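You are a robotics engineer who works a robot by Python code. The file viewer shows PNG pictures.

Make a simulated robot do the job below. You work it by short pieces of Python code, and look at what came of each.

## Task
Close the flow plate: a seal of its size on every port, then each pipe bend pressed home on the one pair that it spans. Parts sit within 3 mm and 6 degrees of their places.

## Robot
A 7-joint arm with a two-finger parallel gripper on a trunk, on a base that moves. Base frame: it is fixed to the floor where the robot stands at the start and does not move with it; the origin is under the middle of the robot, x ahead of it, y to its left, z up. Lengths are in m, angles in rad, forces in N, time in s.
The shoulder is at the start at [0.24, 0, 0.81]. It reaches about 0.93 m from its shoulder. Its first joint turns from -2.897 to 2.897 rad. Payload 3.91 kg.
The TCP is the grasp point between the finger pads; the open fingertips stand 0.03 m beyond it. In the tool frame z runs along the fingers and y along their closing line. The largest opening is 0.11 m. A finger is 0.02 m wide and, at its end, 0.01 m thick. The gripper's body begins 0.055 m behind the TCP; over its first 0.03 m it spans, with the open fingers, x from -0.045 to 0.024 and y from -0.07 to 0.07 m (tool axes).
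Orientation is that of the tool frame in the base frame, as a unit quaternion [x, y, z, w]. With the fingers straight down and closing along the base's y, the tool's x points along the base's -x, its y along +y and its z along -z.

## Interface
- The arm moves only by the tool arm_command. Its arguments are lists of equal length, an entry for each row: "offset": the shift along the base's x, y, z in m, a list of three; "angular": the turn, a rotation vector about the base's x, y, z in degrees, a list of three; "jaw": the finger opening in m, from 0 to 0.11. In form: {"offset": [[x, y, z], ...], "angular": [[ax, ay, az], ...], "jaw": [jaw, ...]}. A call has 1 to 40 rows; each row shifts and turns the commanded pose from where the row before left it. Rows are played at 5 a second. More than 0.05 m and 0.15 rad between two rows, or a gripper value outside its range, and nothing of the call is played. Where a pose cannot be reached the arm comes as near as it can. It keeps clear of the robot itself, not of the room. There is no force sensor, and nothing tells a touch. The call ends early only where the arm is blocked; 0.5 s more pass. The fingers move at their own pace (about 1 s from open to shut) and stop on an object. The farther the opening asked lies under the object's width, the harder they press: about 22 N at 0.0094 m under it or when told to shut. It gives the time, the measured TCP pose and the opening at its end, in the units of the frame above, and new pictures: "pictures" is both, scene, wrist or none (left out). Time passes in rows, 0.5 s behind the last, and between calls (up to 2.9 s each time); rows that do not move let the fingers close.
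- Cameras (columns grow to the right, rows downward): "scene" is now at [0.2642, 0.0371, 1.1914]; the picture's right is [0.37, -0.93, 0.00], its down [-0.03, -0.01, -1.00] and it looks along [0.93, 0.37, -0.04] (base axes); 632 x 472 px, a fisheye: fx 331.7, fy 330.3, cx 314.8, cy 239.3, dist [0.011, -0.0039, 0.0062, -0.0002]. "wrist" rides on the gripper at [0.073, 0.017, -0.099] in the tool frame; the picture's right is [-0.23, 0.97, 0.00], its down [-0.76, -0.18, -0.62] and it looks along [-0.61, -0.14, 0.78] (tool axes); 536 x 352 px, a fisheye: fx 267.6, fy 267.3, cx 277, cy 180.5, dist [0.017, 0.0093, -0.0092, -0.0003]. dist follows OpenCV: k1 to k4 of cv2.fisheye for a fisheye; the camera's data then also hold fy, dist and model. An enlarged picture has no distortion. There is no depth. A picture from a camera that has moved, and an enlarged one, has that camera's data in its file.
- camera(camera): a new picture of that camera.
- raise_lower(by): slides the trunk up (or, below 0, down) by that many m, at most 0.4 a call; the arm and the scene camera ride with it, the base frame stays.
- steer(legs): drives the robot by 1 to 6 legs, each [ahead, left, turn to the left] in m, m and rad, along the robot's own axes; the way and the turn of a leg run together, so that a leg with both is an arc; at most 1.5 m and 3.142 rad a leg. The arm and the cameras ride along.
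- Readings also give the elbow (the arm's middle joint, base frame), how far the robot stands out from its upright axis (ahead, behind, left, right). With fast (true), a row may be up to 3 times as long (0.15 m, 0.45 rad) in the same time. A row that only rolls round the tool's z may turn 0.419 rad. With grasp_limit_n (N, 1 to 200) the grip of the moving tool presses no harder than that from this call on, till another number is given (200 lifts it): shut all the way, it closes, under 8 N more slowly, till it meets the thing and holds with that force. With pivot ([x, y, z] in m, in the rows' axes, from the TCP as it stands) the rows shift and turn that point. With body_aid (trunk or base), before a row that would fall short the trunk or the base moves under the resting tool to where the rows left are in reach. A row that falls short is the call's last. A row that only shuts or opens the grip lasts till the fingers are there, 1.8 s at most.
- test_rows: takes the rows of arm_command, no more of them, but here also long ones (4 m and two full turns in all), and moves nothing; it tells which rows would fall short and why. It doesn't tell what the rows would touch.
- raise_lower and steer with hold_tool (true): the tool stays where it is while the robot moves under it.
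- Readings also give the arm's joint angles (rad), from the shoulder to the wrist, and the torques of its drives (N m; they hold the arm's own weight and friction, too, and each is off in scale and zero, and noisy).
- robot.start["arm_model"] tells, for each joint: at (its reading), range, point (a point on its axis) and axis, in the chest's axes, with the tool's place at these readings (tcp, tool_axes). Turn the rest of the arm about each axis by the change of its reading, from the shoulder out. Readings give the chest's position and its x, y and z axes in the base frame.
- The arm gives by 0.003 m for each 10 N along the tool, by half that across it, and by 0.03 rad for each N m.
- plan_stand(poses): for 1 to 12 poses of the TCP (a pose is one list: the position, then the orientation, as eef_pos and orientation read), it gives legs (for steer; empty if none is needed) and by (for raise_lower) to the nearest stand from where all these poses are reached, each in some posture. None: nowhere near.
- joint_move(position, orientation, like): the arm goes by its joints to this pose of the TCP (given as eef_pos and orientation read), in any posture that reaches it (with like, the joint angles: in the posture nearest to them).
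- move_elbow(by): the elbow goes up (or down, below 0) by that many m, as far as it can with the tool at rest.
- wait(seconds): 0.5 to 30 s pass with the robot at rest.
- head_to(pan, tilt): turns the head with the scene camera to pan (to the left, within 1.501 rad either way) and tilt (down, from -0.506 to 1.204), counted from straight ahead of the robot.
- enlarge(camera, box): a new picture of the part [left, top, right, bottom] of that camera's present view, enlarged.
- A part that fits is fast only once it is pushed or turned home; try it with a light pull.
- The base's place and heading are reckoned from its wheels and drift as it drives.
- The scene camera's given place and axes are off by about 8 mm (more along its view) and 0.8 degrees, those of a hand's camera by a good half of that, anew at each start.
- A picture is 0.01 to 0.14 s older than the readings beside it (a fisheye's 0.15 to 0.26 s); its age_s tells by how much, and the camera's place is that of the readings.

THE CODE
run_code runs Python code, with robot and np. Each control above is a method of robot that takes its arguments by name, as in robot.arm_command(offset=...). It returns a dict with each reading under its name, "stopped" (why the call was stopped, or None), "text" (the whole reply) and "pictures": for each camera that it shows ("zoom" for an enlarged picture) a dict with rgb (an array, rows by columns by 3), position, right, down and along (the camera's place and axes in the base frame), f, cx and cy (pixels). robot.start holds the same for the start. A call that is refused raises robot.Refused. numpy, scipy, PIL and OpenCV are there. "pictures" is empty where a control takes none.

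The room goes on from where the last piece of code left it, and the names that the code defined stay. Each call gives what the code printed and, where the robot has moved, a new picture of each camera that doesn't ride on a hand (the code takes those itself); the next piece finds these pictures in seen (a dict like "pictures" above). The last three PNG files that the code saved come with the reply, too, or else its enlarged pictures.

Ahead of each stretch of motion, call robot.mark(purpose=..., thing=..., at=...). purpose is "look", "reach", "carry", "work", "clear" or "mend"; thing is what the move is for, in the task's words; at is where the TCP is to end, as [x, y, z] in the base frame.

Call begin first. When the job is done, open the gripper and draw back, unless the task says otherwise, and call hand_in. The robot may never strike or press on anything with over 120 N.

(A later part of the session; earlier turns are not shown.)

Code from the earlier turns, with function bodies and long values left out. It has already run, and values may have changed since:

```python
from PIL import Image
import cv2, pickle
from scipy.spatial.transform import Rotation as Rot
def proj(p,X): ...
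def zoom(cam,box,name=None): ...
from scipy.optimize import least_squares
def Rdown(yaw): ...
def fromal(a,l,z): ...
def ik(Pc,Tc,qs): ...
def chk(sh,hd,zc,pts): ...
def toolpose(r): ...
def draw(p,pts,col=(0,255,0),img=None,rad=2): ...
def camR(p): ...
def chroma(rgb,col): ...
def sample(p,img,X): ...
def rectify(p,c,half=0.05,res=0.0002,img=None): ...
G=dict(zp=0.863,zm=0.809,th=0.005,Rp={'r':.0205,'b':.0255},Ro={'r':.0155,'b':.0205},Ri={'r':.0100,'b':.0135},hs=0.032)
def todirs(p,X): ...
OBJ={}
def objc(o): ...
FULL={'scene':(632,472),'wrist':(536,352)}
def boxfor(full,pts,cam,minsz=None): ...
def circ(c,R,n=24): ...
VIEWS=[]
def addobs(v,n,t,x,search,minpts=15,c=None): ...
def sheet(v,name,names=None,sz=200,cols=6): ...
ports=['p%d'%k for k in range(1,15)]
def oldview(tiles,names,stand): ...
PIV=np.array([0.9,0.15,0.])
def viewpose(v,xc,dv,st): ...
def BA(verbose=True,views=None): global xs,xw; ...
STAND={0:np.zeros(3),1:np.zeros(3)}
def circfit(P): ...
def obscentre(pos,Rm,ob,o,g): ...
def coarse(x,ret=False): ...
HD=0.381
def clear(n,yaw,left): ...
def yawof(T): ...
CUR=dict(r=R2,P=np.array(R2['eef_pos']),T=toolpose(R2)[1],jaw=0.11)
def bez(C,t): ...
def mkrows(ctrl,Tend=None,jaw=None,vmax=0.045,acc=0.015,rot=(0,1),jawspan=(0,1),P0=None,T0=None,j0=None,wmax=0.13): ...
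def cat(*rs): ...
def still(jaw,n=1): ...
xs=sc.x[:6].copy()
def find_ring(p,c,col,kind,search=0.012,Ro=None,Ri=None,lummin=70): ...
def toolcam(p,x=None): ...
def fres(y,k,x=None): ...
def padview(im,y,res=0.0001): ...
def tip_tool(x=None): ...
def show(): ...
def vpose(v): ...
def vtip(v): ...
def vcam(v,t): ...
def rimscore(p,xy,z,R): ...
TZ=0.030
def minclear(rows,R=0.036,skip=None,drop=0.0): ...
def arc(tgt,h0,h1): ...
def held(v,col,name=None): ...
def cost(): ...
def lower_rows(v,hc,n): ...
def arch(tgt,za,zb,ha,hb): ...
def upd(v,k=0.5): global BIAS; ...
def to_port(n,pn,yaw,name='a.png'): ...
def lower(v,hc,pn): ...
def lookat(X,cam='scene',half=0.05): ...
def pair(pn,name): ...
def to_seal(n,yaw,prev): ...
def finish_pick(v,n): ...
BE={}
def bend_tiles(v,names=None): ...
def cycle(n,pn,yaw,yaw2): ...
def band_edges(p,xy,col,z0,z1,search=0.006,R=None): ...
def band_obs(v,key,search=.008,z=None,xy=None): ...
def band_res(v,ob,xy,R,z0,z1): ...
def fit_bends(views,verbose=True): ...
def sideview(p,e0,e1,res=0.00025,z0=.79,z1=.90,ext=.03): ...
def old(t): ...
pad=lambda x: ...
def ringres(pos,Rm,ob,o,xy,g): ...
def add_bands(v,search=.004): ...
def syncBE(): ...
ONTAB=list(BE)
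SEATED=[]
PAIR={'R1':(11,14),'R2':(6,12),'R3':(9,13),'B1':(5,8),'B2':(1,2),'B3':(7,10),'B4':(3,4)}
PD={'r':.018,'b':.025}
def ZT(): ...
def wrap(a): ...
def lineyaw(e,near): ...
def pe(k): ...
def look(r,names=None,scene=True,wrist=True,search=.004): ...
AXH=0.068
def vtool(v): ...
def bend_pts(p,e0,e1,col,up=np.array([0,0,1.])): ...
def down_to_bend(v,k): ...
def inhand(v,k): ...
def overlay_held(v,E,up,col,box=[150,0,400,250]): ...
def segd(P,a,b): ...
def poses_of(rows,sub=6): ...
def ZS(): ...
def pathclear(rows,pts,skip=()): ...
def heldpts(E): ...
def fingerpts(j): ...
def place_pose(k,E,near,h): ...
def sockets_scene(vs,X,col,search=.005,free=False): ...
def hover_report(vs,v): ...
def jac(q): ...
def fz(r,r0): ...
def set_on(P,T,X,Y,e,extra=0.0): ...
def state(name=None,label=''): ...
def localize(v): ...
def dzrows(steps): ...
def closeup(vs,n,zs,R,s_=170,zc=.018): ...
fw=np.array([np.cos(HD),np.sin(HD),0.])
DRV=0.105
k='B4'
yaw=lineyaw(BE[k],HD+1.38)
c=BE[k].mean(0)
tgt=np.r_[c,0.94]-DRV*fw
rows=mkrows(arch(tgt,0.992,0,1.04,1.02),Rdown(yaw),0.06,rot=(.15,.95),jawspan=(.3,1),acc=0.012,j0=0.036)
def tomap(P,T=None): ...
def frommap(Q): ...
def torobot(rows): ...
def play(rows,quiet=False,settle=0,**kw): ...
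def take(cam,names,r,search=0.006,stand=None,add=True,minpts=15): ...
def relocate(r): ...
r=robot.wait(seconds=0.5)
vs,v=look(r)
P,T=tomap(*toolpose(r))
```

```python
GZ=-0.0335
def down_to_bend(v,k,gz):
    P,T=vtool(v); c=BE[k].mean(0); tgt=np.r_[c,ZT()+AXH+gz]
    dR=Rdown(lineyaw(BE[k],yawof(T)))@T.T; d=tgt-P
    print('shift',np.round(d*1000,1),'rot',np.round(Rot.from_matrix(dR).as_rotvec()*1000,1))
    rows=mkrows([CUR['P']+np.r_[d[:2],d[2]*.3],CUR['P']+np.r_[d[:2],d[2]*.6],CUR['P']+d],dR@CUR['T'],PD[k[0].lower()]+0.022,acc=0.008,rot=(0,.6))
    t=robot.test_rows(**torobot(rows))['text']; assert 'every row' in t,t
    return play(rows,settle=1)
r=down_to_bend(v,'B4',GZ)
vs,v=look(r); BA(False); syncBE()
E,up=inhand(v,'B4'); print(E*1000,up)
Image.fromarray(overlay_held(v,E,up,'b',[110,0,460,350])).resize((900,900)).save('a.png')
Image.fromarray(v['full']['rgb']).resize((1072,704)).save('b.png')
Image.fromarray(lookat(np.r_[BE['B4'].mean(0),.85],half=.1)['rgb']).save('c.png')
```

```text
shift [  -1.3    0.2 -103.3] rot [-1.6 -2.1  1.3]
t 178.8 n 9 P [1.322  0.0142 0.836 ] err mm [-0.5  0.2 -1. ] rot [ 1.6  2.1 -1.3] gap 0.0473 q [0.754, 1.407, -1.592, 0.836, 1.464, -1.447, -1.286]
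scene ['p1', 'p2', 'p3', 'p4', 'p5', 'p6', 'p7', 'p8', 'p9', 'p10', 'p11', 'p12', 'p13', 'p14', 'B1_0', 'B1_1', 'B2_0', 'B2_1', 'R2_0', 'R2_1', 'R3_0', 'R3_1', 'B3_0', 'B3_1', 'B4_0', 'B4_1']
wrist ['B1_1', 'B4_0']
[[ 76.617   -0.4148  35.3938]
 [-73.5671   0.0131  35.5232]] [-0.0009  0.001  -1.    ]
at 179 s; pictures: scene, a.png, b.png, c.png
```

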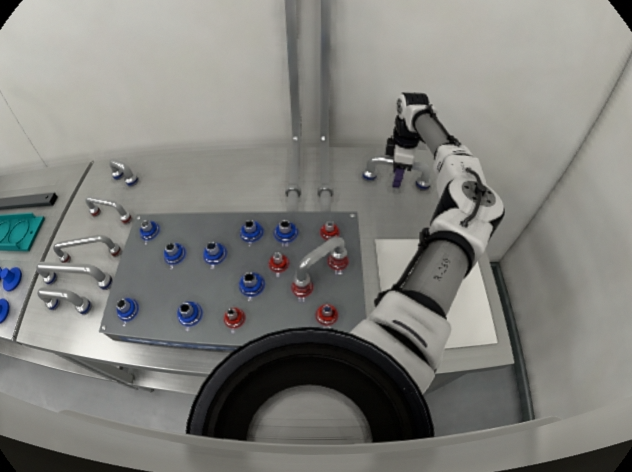

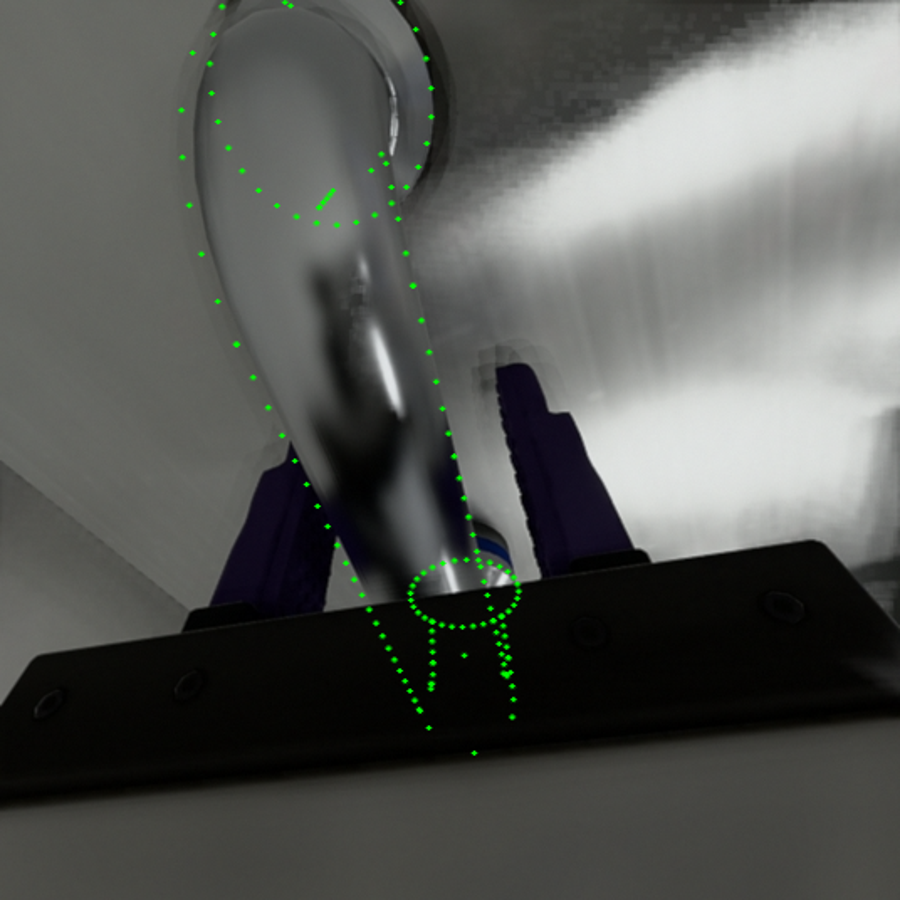

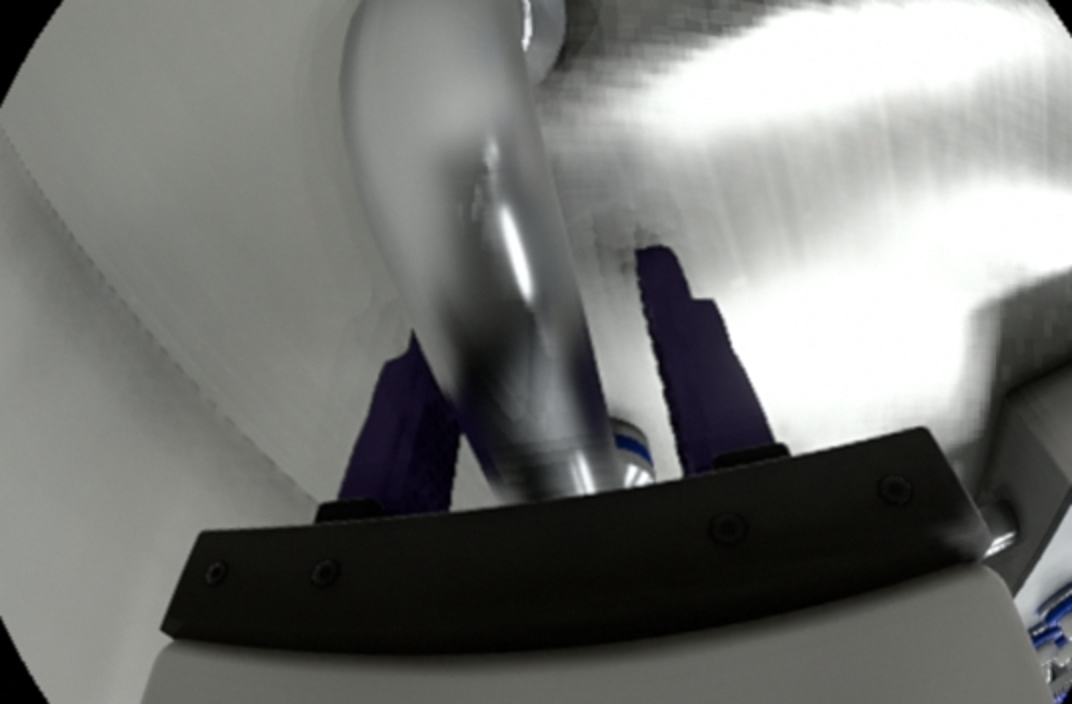

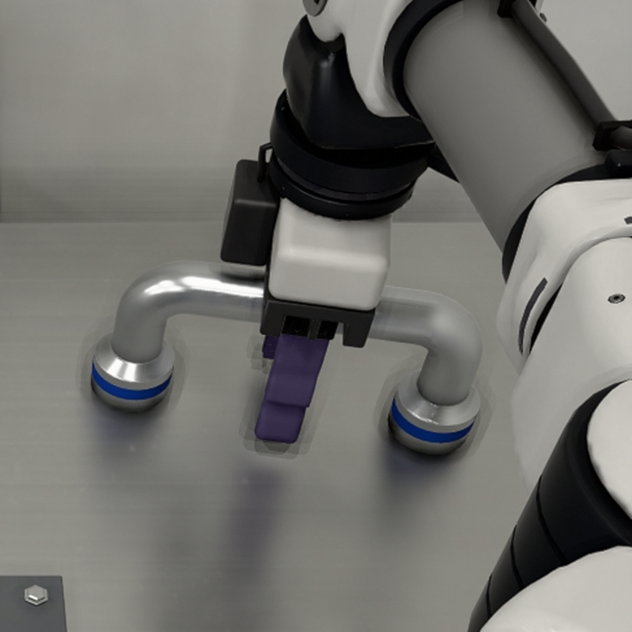

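```python
v['obs'].pop('B1_1'); BA(False); syncBE()
def bend_tiles(v,names=None):
    full=vcam(v,v['full']); W,H=FULL[v['cam']]; v.setdefault('bt',{})
    for k in (names or BE):
        for i in (0,1):
            c=np.r_[BE[k][i],.82]; uv=proj(full,c); d=c-full['position']
            if v['cam']=='wrist' and np.linalg.norm(d)>0.36: continue
            if 10<uv[0]<W-10 and 10<uv[1]<H-10 and d@full['along']>0.03:
                v['bt'][(k,i)]=zoom(v['cam'],boxfor(full,circ(c,.04),v['cam']))
    return list(v['bt'])
E,up=inhand(v,'B4'); print(E*1000,up)
HELD=dict(k='B4',E=E,up=up)
Pt,Tt=place_pose('B4',E,HD+0.44,0.011); Pt=Pt-np.array([.001,-.0003,-.001])
rows=mkrows(arch(Pt,0.90,0,1.06,1.04),Tt,rot=(.15,.9),acc=0.012,j0=0.0)
print(len(rows['jaw']),pathclear(rows,heldpts(E),skip=['B4']),robot.test_rows(**torobot(rows))['text'])
```

```text
[[ 76.1508  -0.1811  35.6677]
 [-74.0201  -0.0692  36.0202]] [-0.0023  0.0019 -1.    ]
21 [(11.8, 'p3'), (12.2, 'p4'), (30.7, 'sR1')] every row is in reach
at 179 s; pictures: scene
```

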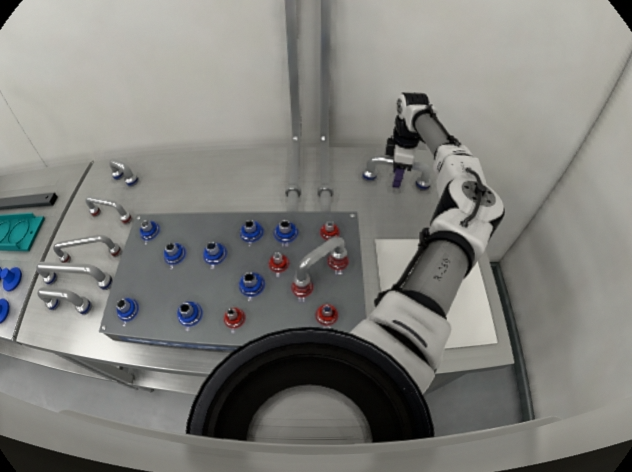

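```python
robot.mark(purpose='reach',thing='far right blue pipe bend',at=frommap(CUR['P']))
r=play(still(0.0)); ONTAB.remove('B4')
robot.mark(purpose='carry',thing='blue pipe bend to ports 3 and 4',at=frommap(Pt-[0,0,.026]))
r=play(rows,settle=2); HELD['r0']=r
vs,v=look(r); BA(False)
P,T,X,Y,e=hover_report(vs,v)
Image.fromarray(overlay_held(v,E,up,'b',[110,0,460,350])).resize((900,900)).save('a.png')
sz=lookat(np.r_[pe('B4').mean(0),.9],half=.11); Image.fromarray(sz['rgb']).save('b.png')
Image.fromarray(v['full']['rgb']).resize((1072,704)).save('c.png')
```

```text
t 179.6 n 1 P [1.322  0.0143 0.8362] err mm [-0.6  0.3 -0.8] rot [ 1.6  2.1 -1.2] gap 0.0246 q [0.754, 1.407, -1.592, 0.838, 1.464, -1.447, -1.285]
t 184.4 n 23 P [0.8141 0.3427 0.9376] err mm [ 0.4  0.6 -1.4] rot [-2.9 -3.4  2.8] gap 0.0246 q [0.323, 1.648, -1.6, 2.164, 1.618, -1.506, 1.395]
scene ['p2', 'p3', 'p4', 'p5', 'p6', 'p7', 'p8', 'p9', 'p10', 'p11', 'B1_0', 'B1_1', 'B2_0', 'B2_1', 'R2_0', 'R2_1', 'R3_0']
wrist ['p2', 'p5', 'p7', 'p8', 'p9', 'p10', 'p13', 'B2_1']
wrist: port - socket [[1.4, -0.8], [1.8, -1.1]] over top [9.2 8.7]
scene: port - socket [[0.4, -2.5], [nan, nan]]  dv [-0.2 -1.  -2.4 -0.3 -0.5 -0.5]
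at 184 s; pictures: scene, a.png, b.png, c.png
```

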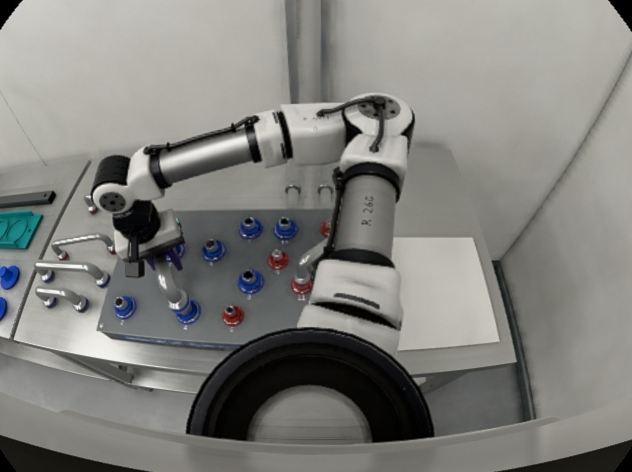

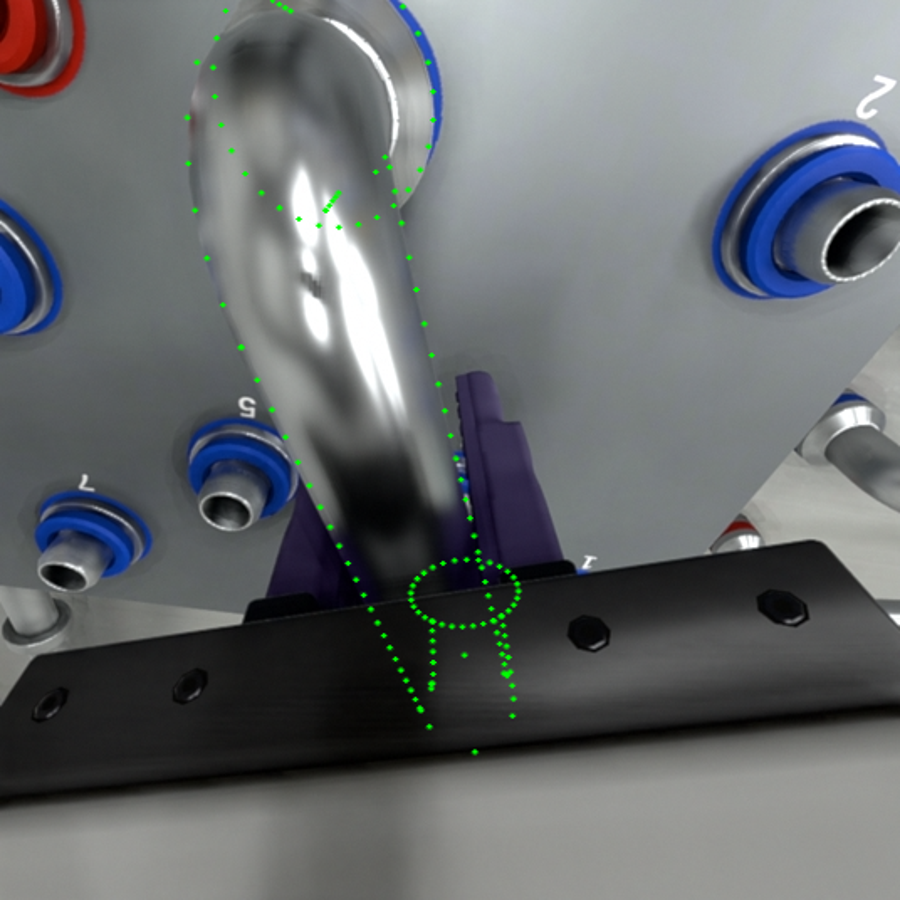

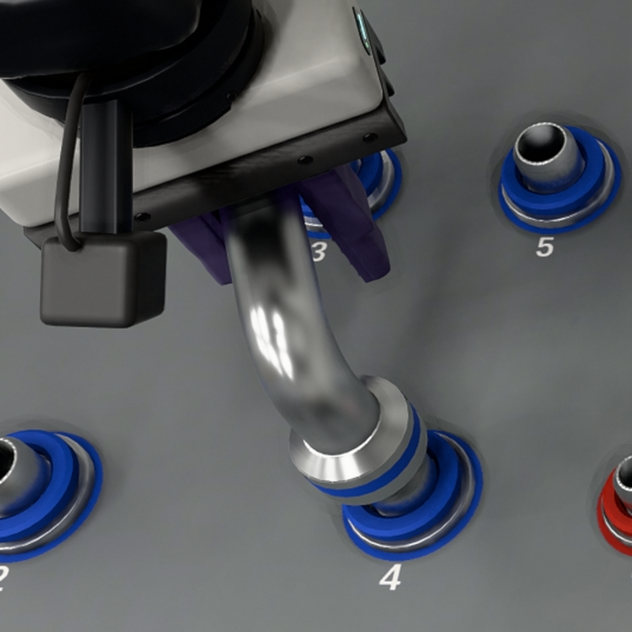

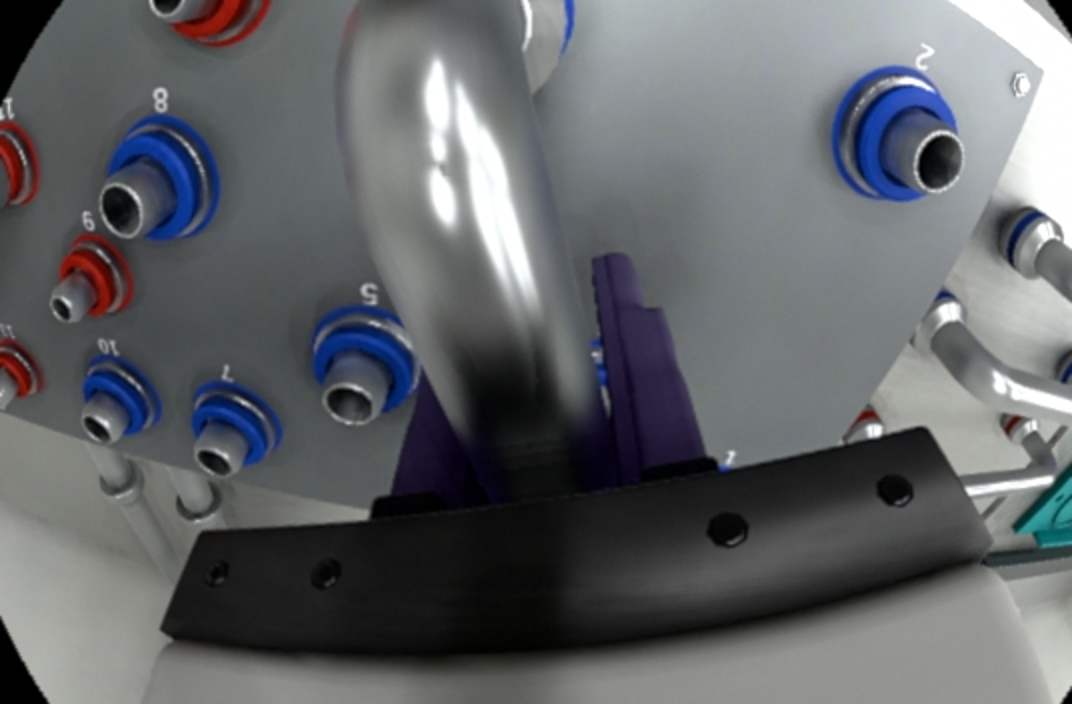

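```python
def set_on(P,T,X,Y,e,extra=0.0):
    Z=X.copy(); ok=~np.isnan(Y[:,0])
    if ok.any():
        d=(Y-X)[ok,:2].mean(0); vd=X.mean(0)[:2]-HELD['campos'][:2]; vd/=np.linalg.norm(vd); w=np.array([-vd[1],vd[0]])
        print('scene-wrist along',round(d@vd*1000,1),'across',round(d@w*1000,1)); Z[:,:2]+=0.15*(d@vd)*vd+0.6*(d@w)*w
    a=Z[0,:2]-Z[1,:2]; b=e[0]-e[1]; dyaw=wrap(np.arctan2(b[1],b[0])-np.arctan2(a[1],a[0]))
    upw=T@HELD['up']; tilt=np.cross(upw,[0,0,1.]); dR=Rot.from_rotvec(tilt+[0,0,dyaw]).as_matrix()
    m=P+dR@(Z.mean(0)-P); dxy=e.mean(0)-m[:2]; dz=ZS()-m[2]-extra
    print('shift',np.round(dxy*1000,1),'dz',round(dz*1000,1),'rot',np.round((tilt+[0,0,dyaw])*1000,1))
    assert np.linalg.norm(dxy)<0.006
    def path(P0):
        t=np.linspace(0,1,300); w=np.clip(t*abs(dz)/0.008,0,1); w=w*(2-w)
        return P0+np.c_[w[:,None]*dxy,t*dz]
    return play(mkrows(path,dR@CUR['T'],acc=0.004,vmax=0.006,rot=(0,.25)),settle=1)
HELD['campos']=vs['pos']
r=set_on(P,T,X,Y,e)
state('a.png','set on');
```

```text
scene-wrist along 1.9 across -0.2
shift [ 1.4 -1.3] dz -25.0 rot [ 5.5  1.2 -3.3]
t 185.8 n 7 P [0.8152 0.341  0.9131] err mm [ 0.2  0.3 -0.9] rot [-3.4  4.   3.5] gap 0.0246 q [0.332, 1.609, -1.651, 2.166, 1.559, -1.478, 1.396]
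set on hand says socket z-ZS [2.1 1.6] xy [[0.2, -0.2], [0.4, -0.5]] | scene z-ZS [5.6 nan] lat [0.4 nan] | F [-1.2  1.1  0.1] lag -0.9
at 186 s; pictures: scene, a.png
```

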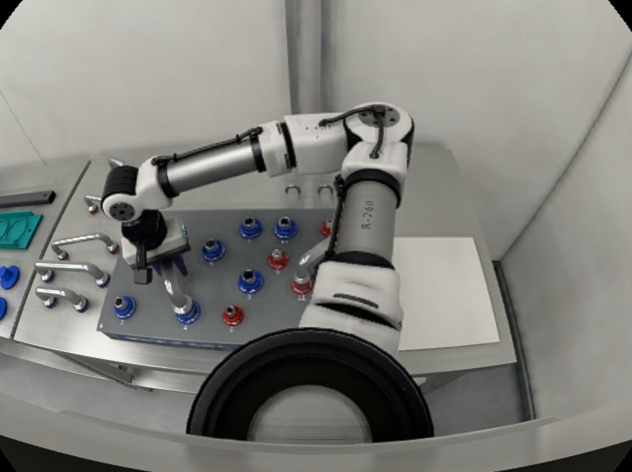

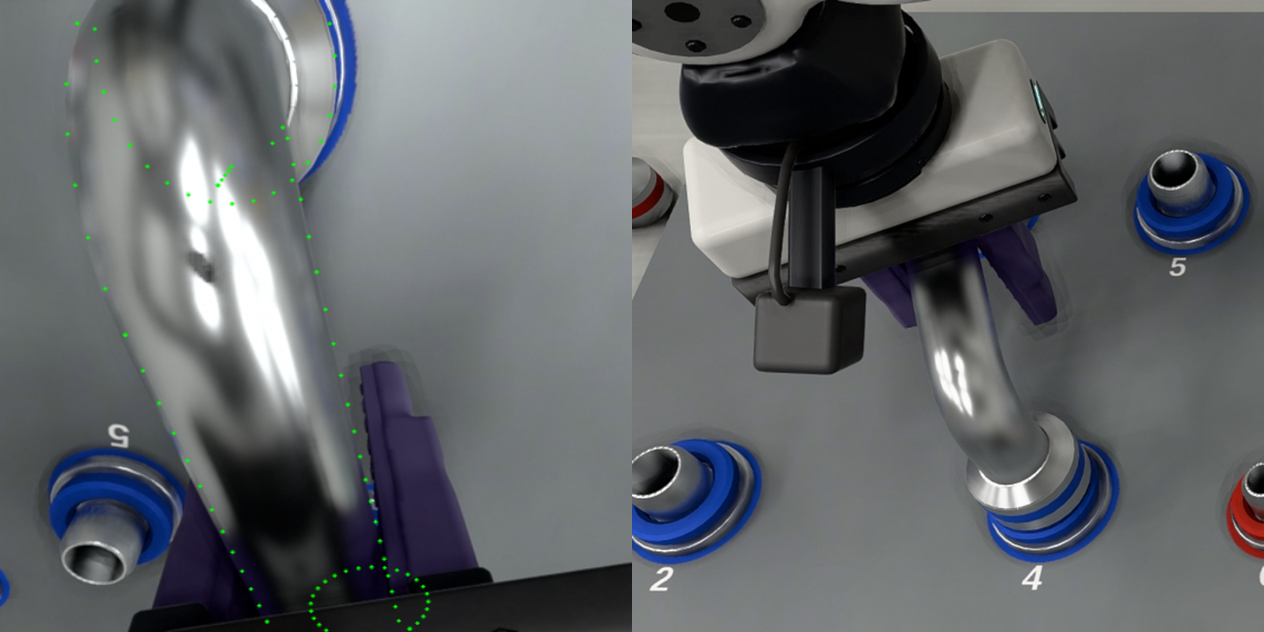

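```python
robot.mark(purpose='work',thing='press blue pipe bend home on ports 3 and 4',at=frommap(CUR['P']-[0,0,.012]))
r=play(dzrows([-.003]*4),settle=1)
a=state(None,'grip press')
r=play(dzrows([-.004,-.004,-.003,-.003]),settle=1); print(r['joint torques'])
b=state(None,'palm press')
Image.fromarray(np.vstack([a,b])).save('a.png')
```

```text
t 187.0 n 5 P [0.8141 0.3408 0.9091] err mm [-0.9  0.1  7.1] rot [ 5.2 -0.9  1.6] gap 0.0247 q [0.33, 1.625, -1.662, 2.169, 1.559, -1.457, 1.4]
grip press hand says socket z-ZS [-1.6 -0.5] xy [[-0.5, 0.1], [-0.3, -0.1]] | scene z-ZS [1.5 nan] lat [0.1 nan] | F [-2.6 -0.3 22.9] lag 7.1
t 188.0 n 5 P [0.8148 0.3416 0.9018] err mm [-0.2  0.9 13.8] rot [4.4 0.9 1.6] gap 0.0247 q [0.326, 1.609, -1.677, 2.159, 1.543, -1.452, 1.396]
[-0.45, 10.3, -0.99, 0.45, -0.43, 0.25, 0.03]
palm press hand says socket z-ZS [-10.3  -9.8] xy [[0.0, 1.1], [0.2, 0.8]] | scene z-ZS [-12.8   nan] lat [ 0. nan] | F [-0.3  1.6 39.6] lag 13.8
at 188 s; pictures: scene, a.png
```

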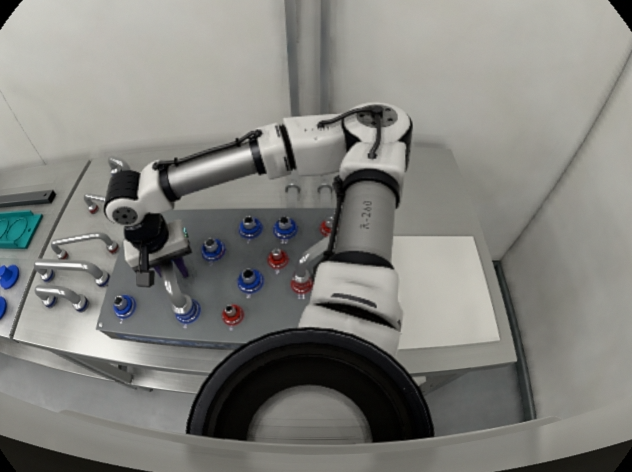

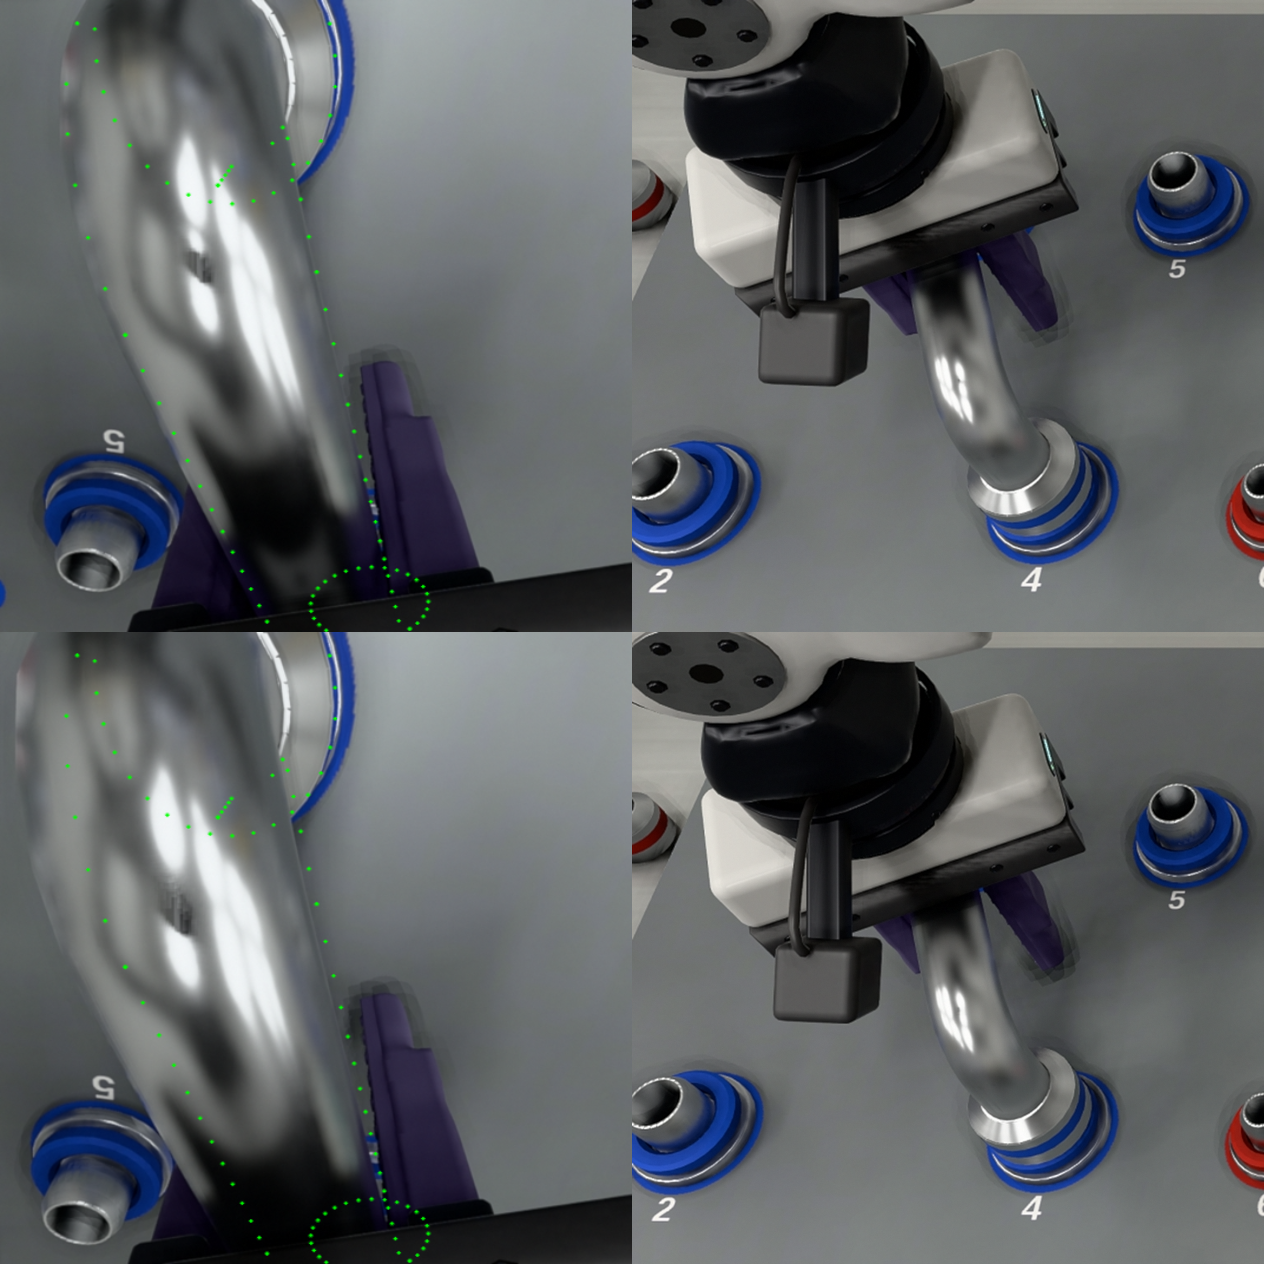

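```python
def seat_z(k,vs=None):
    if vs is None: vs=take('scene',ports,CUR['r'],search=.003,minpts=18,add=False); localize(vs)
    e=pe(k); Y=sockets_scene(vs,np.c_[e,[ZS()+.002]*2],k[0].lower(),search=.0025,free=True)
    return np.round((Y[:,2]-ZS())*1000,1),np.round(np.linalg.norm(Y[:,:2]-e,axis=1)*1000,1)
def state(name=None,label=''):
    r=CUR['r']; k=HELD['k']; col=k[0].lower()
    vs=take('scene',ports,r,search=.003,minpts=18,add=False); v=take('wrist',ports,r,search=.003,minpts=18,add=False)
    for w in (vs,v): localize(w)
    P,T=vtool(v); X=P+HELD['E']@T.T; e=pe(k)
    if np.linalg.norm(e[0]-X[0,:2])>np.linalg.norm(e[1]-X[0,:2]): e=e[::-1]
    HELD['lag']=r['eef_pos'][2]-CUR['P'][2]; HELD['F']=fz(r,HELD['r0']); HELD['hz']=X[:,2]-ZS()
    print(label,'hand z-ZS',np.round((X[:,2]-ZS())*1000,1),'xy',np.round((X[:,:2]-e)*1000,1).tolist(),'| scene z, lat',seat_z(k,vs),'| F',HELD['F'],'lag',round(HELD['lag']*1000,1))
    full=vcam(vs,vs['full']); sz=zoom('scene',boxfor(full,np.vstack([circ(np.r_[x,z],.03) for x in e for z in (.86,.95)]),'scene'))
    im=np.hstack([cv2.resize(overlay_held(v,HELD['E'],HELD['up'],col),(632,632)),sz['rgb']])
    if name: Image.fromarray(im).save(name)
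    return im
print('at 40 N',seat_z('B4'),'R1',seat_z('R1'))
robot.mark(purpose='work',thing='light pull on blue pipe bend',at=frommap(np.r_[CUR['P'][:2],.904]))
r=play(dzrows([.005,.005,.004,.003]),settle=1)
state('a.png','pulled');
```

```text
at 40 N (array([nan, 1.7]), array([nan, 0.1])) R1 (array([2.4, nan]), array([ 0., nan]))
t 189.1 n 5 P [0.8148 0.3414 0.9019] err mm [-0.2  0.7 -3.1] rot [-1.1 -1.5  1.6] gap 0.0246 q [0.326, 1.611, -1.672, 2.164, 1.546, -1.459, 1.4]
pulled hand z-ZS [-10.  -10.1] xy [[-0.1, 0.6], [0.1, 0.3]] | scene z, lat (array([nan, 1.7]), array([nan, 0.2])) | F [-0.4 -0.4 -6.6] lag -3.1
at 189 s; pictures: scene, a.png
```

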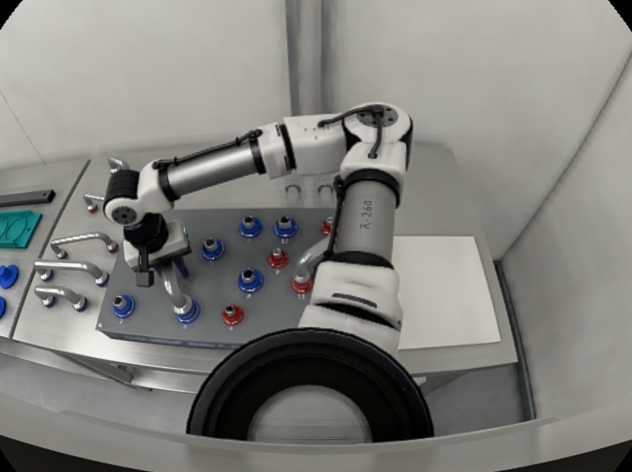

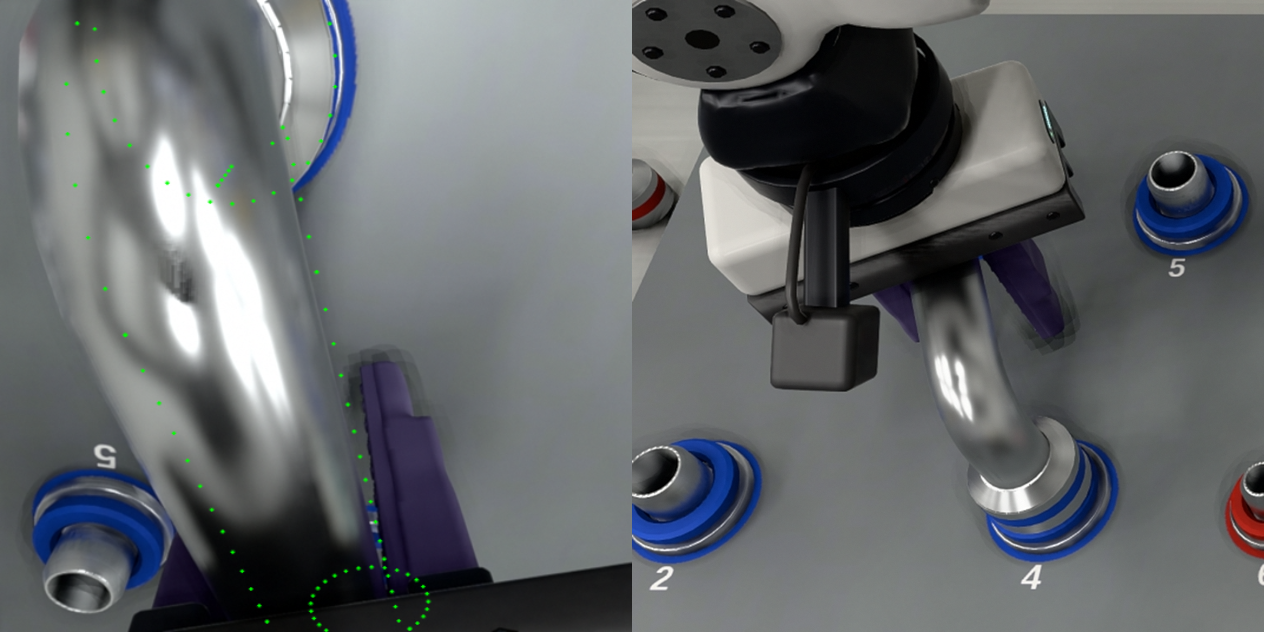

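```python
GZ=0.005
def release_rows(tgt,yaw,j2=0.06):
    k=HELD['k']; j=PD[k[0].lower()]+0.018
    rows=mkrows(arch(tgt,ZS()+.002+AXH+.0125+TZ+.002,0,1.05,1.03),Rdown(yaw),j2,rot=(.25,.95),jawspan=(.3,1),acc=0.012,j0=j)
    return j,rows
def goto_bend(k,near):
    prev=HELD['k']; yaw=lineyaw(BE[k],HD+near); c=BE[k].mean(0)
    tgt=np.r_[c,0.93]-np.array([.001,-.0004,0])
    j,rows=release_rows(tgt,yaw)
    if prev not in SEATED: SEATED.append(prev)
    pc=pathclear(rows,fingerpts(j),skip=[prev])+pathclear(rows,fingerpts(.06),skip=[prev])[:1]; t=robot.test_rows(**torobot(rows))['text']
    print(k,round(yaw-HD,2),len(rows['jaw']),pc,t); assert 'every row' in t and pc[0][0]>4
    robot.mark(purpose='clear',thing='pipe bend on ports %d and %d'%PAIR[prev],at=frommap(CUR['P']))
    play(still(j),quiet=True)
    robot.mark(purpose='reach',thing=NAME[k],at=frommap(np.r_[c,ZT()+AXH+GZ]))
    r=play(rows,settle=2)
    vs,v=look(r); BA(False); syncBE(); return v
NAME={'B1':'short blue pipe bend','B2':'long blue pipe bend','B3':'smallest blue pipe bend','R2':'long red pipe bend','R3':'middle red pipe bend'}
def grasp_check(v,k,name='a.png'):
    r=down_to_bend(v,k,GZ)
    v,=look(r,scene=False); BA(False); syncBE()
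    E,up=inhand(v,k); print(np.round(E*1000,1),up,np.round(v['dv']*1000,1))
    Image.fromarray(overlay_held(v,E,up,k[0].lower(),[130,0,420,290])).resize((800,800)).save(name)
    HELD.clear(); HELD.update(k=k,E=E,up=up)
v=goto_bend('B1',1.575)
grasp_check(v,'B1')
```

```text
B1 1.58 20 [(14.4, 'plate'), (18.8, 'B1'), (18.8, 'B2'), (14.4, 'plate')] every row is in reach
t 194.5 n 22 P [0.6389 0.6366 0.9298] err mm [ 0.1  0.7 -0.2] rot [0.  0.  4.8] gap 0.0597 q [-0.674, 1.607, -1.623, 1.051, 1.627, -1.543, 0.143]
scene ['p2', 'p5', 'p7', 'p8', 'p9', 'p10', 'p11', 'p12', 'p13', 'p14', 'B1_0', 'B1_1', 'B2_0', 'B2_1', 'R2_0', 'R2_1']
wrist ['B1_0', 'B2_0', 'R2_0', 'R2_1', 'R3_1']
shift [  1.   -2.9 -54.4] rot [-1.   0.9 -6.5]
t 196.1 n 7 P [0.6394 0.6331 0.8744] err mm [-0.5  0.2 -1.2] rot [ 1.  -0.9  2.5] gap 0.0463 q [-0.665, 1.522, -1.646, 1.065, 1.564, -1.482, 0.161]
wrist ['B1_0', 'B2_0', 'B2_1', 'R2_1']
[[ 55.1  -1.2  73.7]
 [-57.1  -1.   73.7]] [ 0.0002  0.0005 -1.    ] [ 0.4  0.4  1.   0.8 -0.4 -0.5]
at 196 s; pictures: scene, a.png
```

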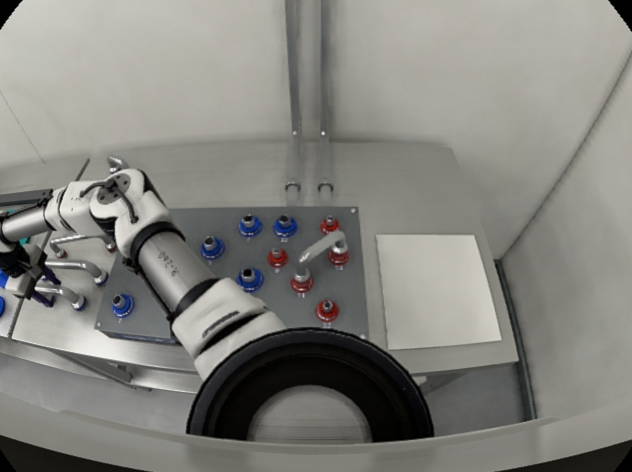

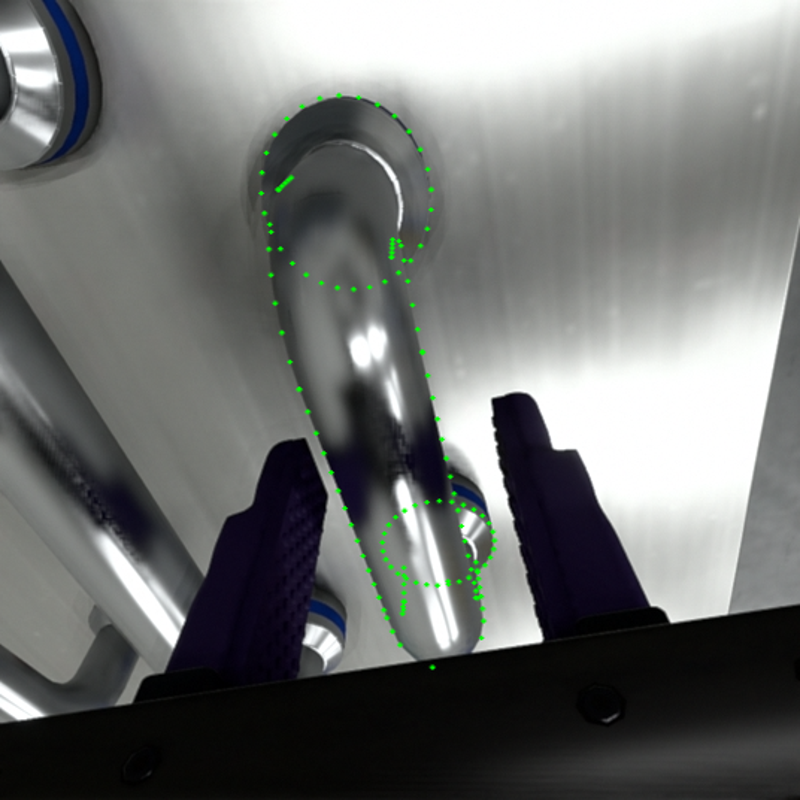

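```python
def carry(near,h0=None):
    k=HELD['k']; E=HELD['E']; E[:,1]*=0.5
    Pt,Tt=place_pose(k,E,HD+near,0.011); Pt=Pt-np.array([.0005,-.0002,-.001])
    best=None
    for ha,hb,zb in [(1.03,1.02,0),(1.05,1.04,0),(1.07,1.06,1.0),(1.09,1.07,1.01),(1.11,1.08,1.02),(1.12,1.10,1.03)]:
        for za in (0.945,0.975,1.0):
            rows=mkrows(arch(Pt,za,zb,ha,hb),Tt,rot=(.18,.85),acc=0.012,j0=0.0)
            pc=pathclear(rows,heldpts(E),skip=[k]+['p%d'%i for i in PAIR[k]]); pc2=pathclear(rows,heldpts(E),skip=[k])
            if pc[0][0]>=13.5 and pc2[0][0]>9: best=rows; break
        if best: break
    assert best, pc
    t=robot.test_rows(**torobot(rows))['text']; print(len(rows['jaw']),za,ha,hb,pc,t); assert 'every row' in t
    robot.mark(purpose='reach',thing=NAME[k],at=frommap(CUR['P']))
    r=play(still(0.0),quiet=True); ONTAB.remove(k); print('gap',r['finger_gap']); assert abs(r['finger_gap']-PD[k[0].lower()])<.002
    robot.mark(purpose='carry',thing=NAME[k]+' to ports %d and %d'%PAIR[k],at=frommap(Pt-[0,0,.026]))
    r=play(rows,settle=2); HELD['r0']=r
    vs,v=look(r); BA(False); syncBE(); HELD['campos']=vs['pos']
    out=hover_report(vs,v)
    Image.fromarray(overlay_held(v,E,HELD['up'],k[0].lower(),[130,0,420,290])).resize((900,900)).save('a.png')
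    Image.fromarray(lookat(np.r_[pe(k).mean(0),.9],half=np.linalg.norm(E[0]-E[1])/2+.03)['rgb']).save('b.png')
    return out
HV=carry(0.897)
```

```text
18 0.945 1.11 1.08 [(19.1, 'sB4'), (28.5, 'B2'), (37.6, 'p9')] every row is in reach
gap 0.0248
t 201.4 n 20 P [0.8843 0.2573 0.9768] err mm [-0.5  1.2 -0.2] rot [-1.6 -1.2  0.1] gap 0.0248 q [0.654, 1.595, -1.457, 2.269, 1.662, -1.642, 0.726]
scene ['p1', 'p2', 'p3', 'p4', 'p5', 'p6', 'p7', 'p8', 'p9', 'p10', 'p11', 'p12', 'p13', 'p14', 'B2_0', 'B2_1', 'R2_0', 'R2_1', 'R3_0', 'R3_1', 'B3_0', 'B3_1']
wrist ['p2', 'p3', 'p4', 'p7', 'p8', 'p9', 'p10', 'p13']
wrist: port - socket [[1.4, -1.2], [1.6, -0.9]] over top [11.5 11.3]
scene: port - socket [[0.9, -2.2], [1.2, -2.0]]  dv [ 0.1  0.8 -1.4 -0.   0.3  0.3]
at 201 s; pictures: scene, a.png, b.png
```

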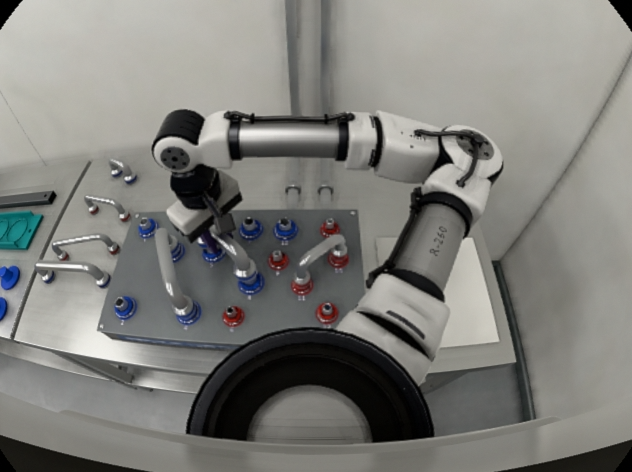

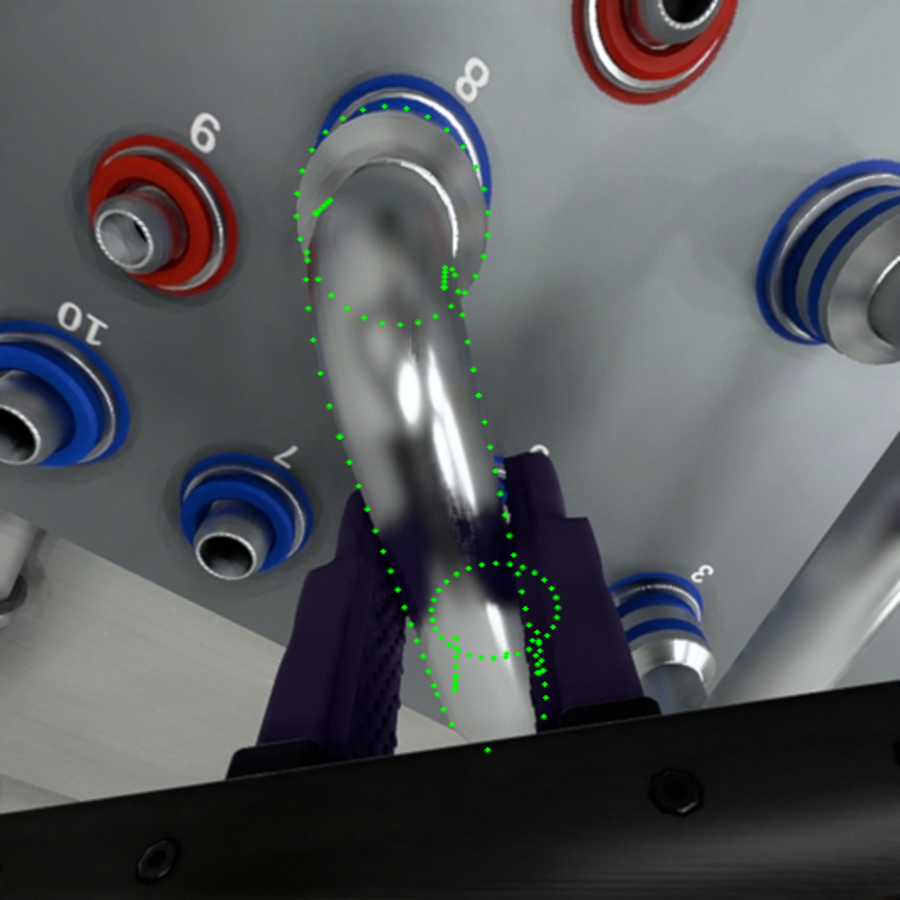

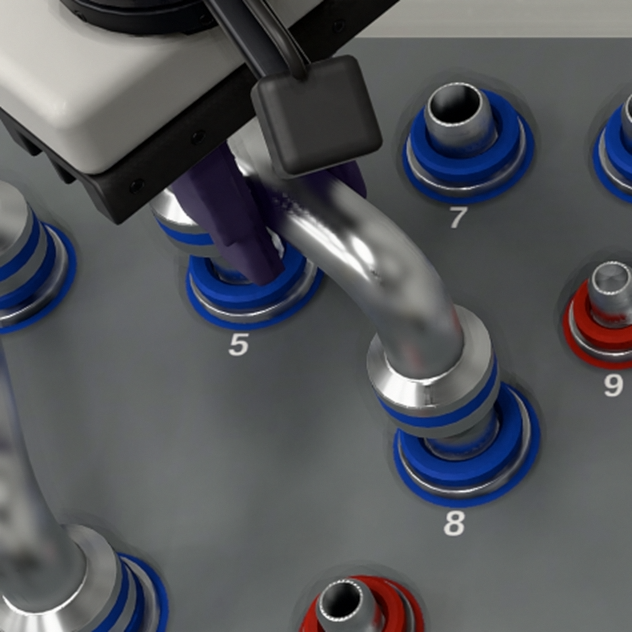

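```python
def seat(HV):
    k=HELD['k']; r=set_on(*HV)
    state(None,'set on'); assert HELD['hz'].max()<0.005 and HELD['F'][2]<12
    robot.mark(purpose='work',thing='press '+NAME[k]+' home',at=frommap(CUR['P']-[0,0,.004]))
    play(dzrows([-.004,-.004,-.003,-.002]),settle=1,quiet=True)
    a=state(None,'pressed'); z1=CUR['r']['eef_pos'][2]
    d=HELD['lag']+0.0033
    robot.mark(purpose='work',thing='light pull on '+NAME[k],at=frommap(CUR['P']+[0,0,HELD['lag']]))
    play(dzrows([d*.37,d*.36,d*.27]),settle=1,quiet=True)
    b=state(None,'pulled'); print('hand rose mm',round((CUR['r']['eef_pos'][2]-z1)*1000,1))
    Image.fromarray(np.vstack([a,b])).save('a.png')
seat(HV)
```

```text
scene-wrist along 1.1 across 0.3
shift [ 1.7 -1.4] dz -27.4 rot [ 1.8  1.9 -0.4]
t 202.9 n 7 P [0.8861 0.2549 0.9505] err mm [-0.5  0.3  0.8] rot [3.1 1.7 0.4] gap 0.0248 q [0.665, 1.555, -1.522, 2.274, 1.592, -1.616, 0.714]
set on hand z-ZS [0.8 0.9] xy [[0.8, -0.4], [0.6, -0.6]] | scene z, lat (array([2.4, 3. ]), array([0.4, 0.5])) | F [0.3 0.9 9.7] lag 0.8
pressed hand z-ZS [-4.9 -4.5] xy [[1.5, -0.2], [1.2, -0.4]] | scene z, lat (array([1.6, 2.2]), array([0.1, 0. ])) | F [ 0.3  1.6 27.6] lag 6.4
pulled hand z-ZS [-6.4 -6.2] xy [[0.7, -0.1], [0.3, -0.3]] | scene z, lat (array([1.7, 2.1]), array([0.2, 0.1])) | F [ 0.1 -0.5 -3. ] lag -3.4
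hand rose mm -0.1
at 205 s; pictures: scene, a.png
```

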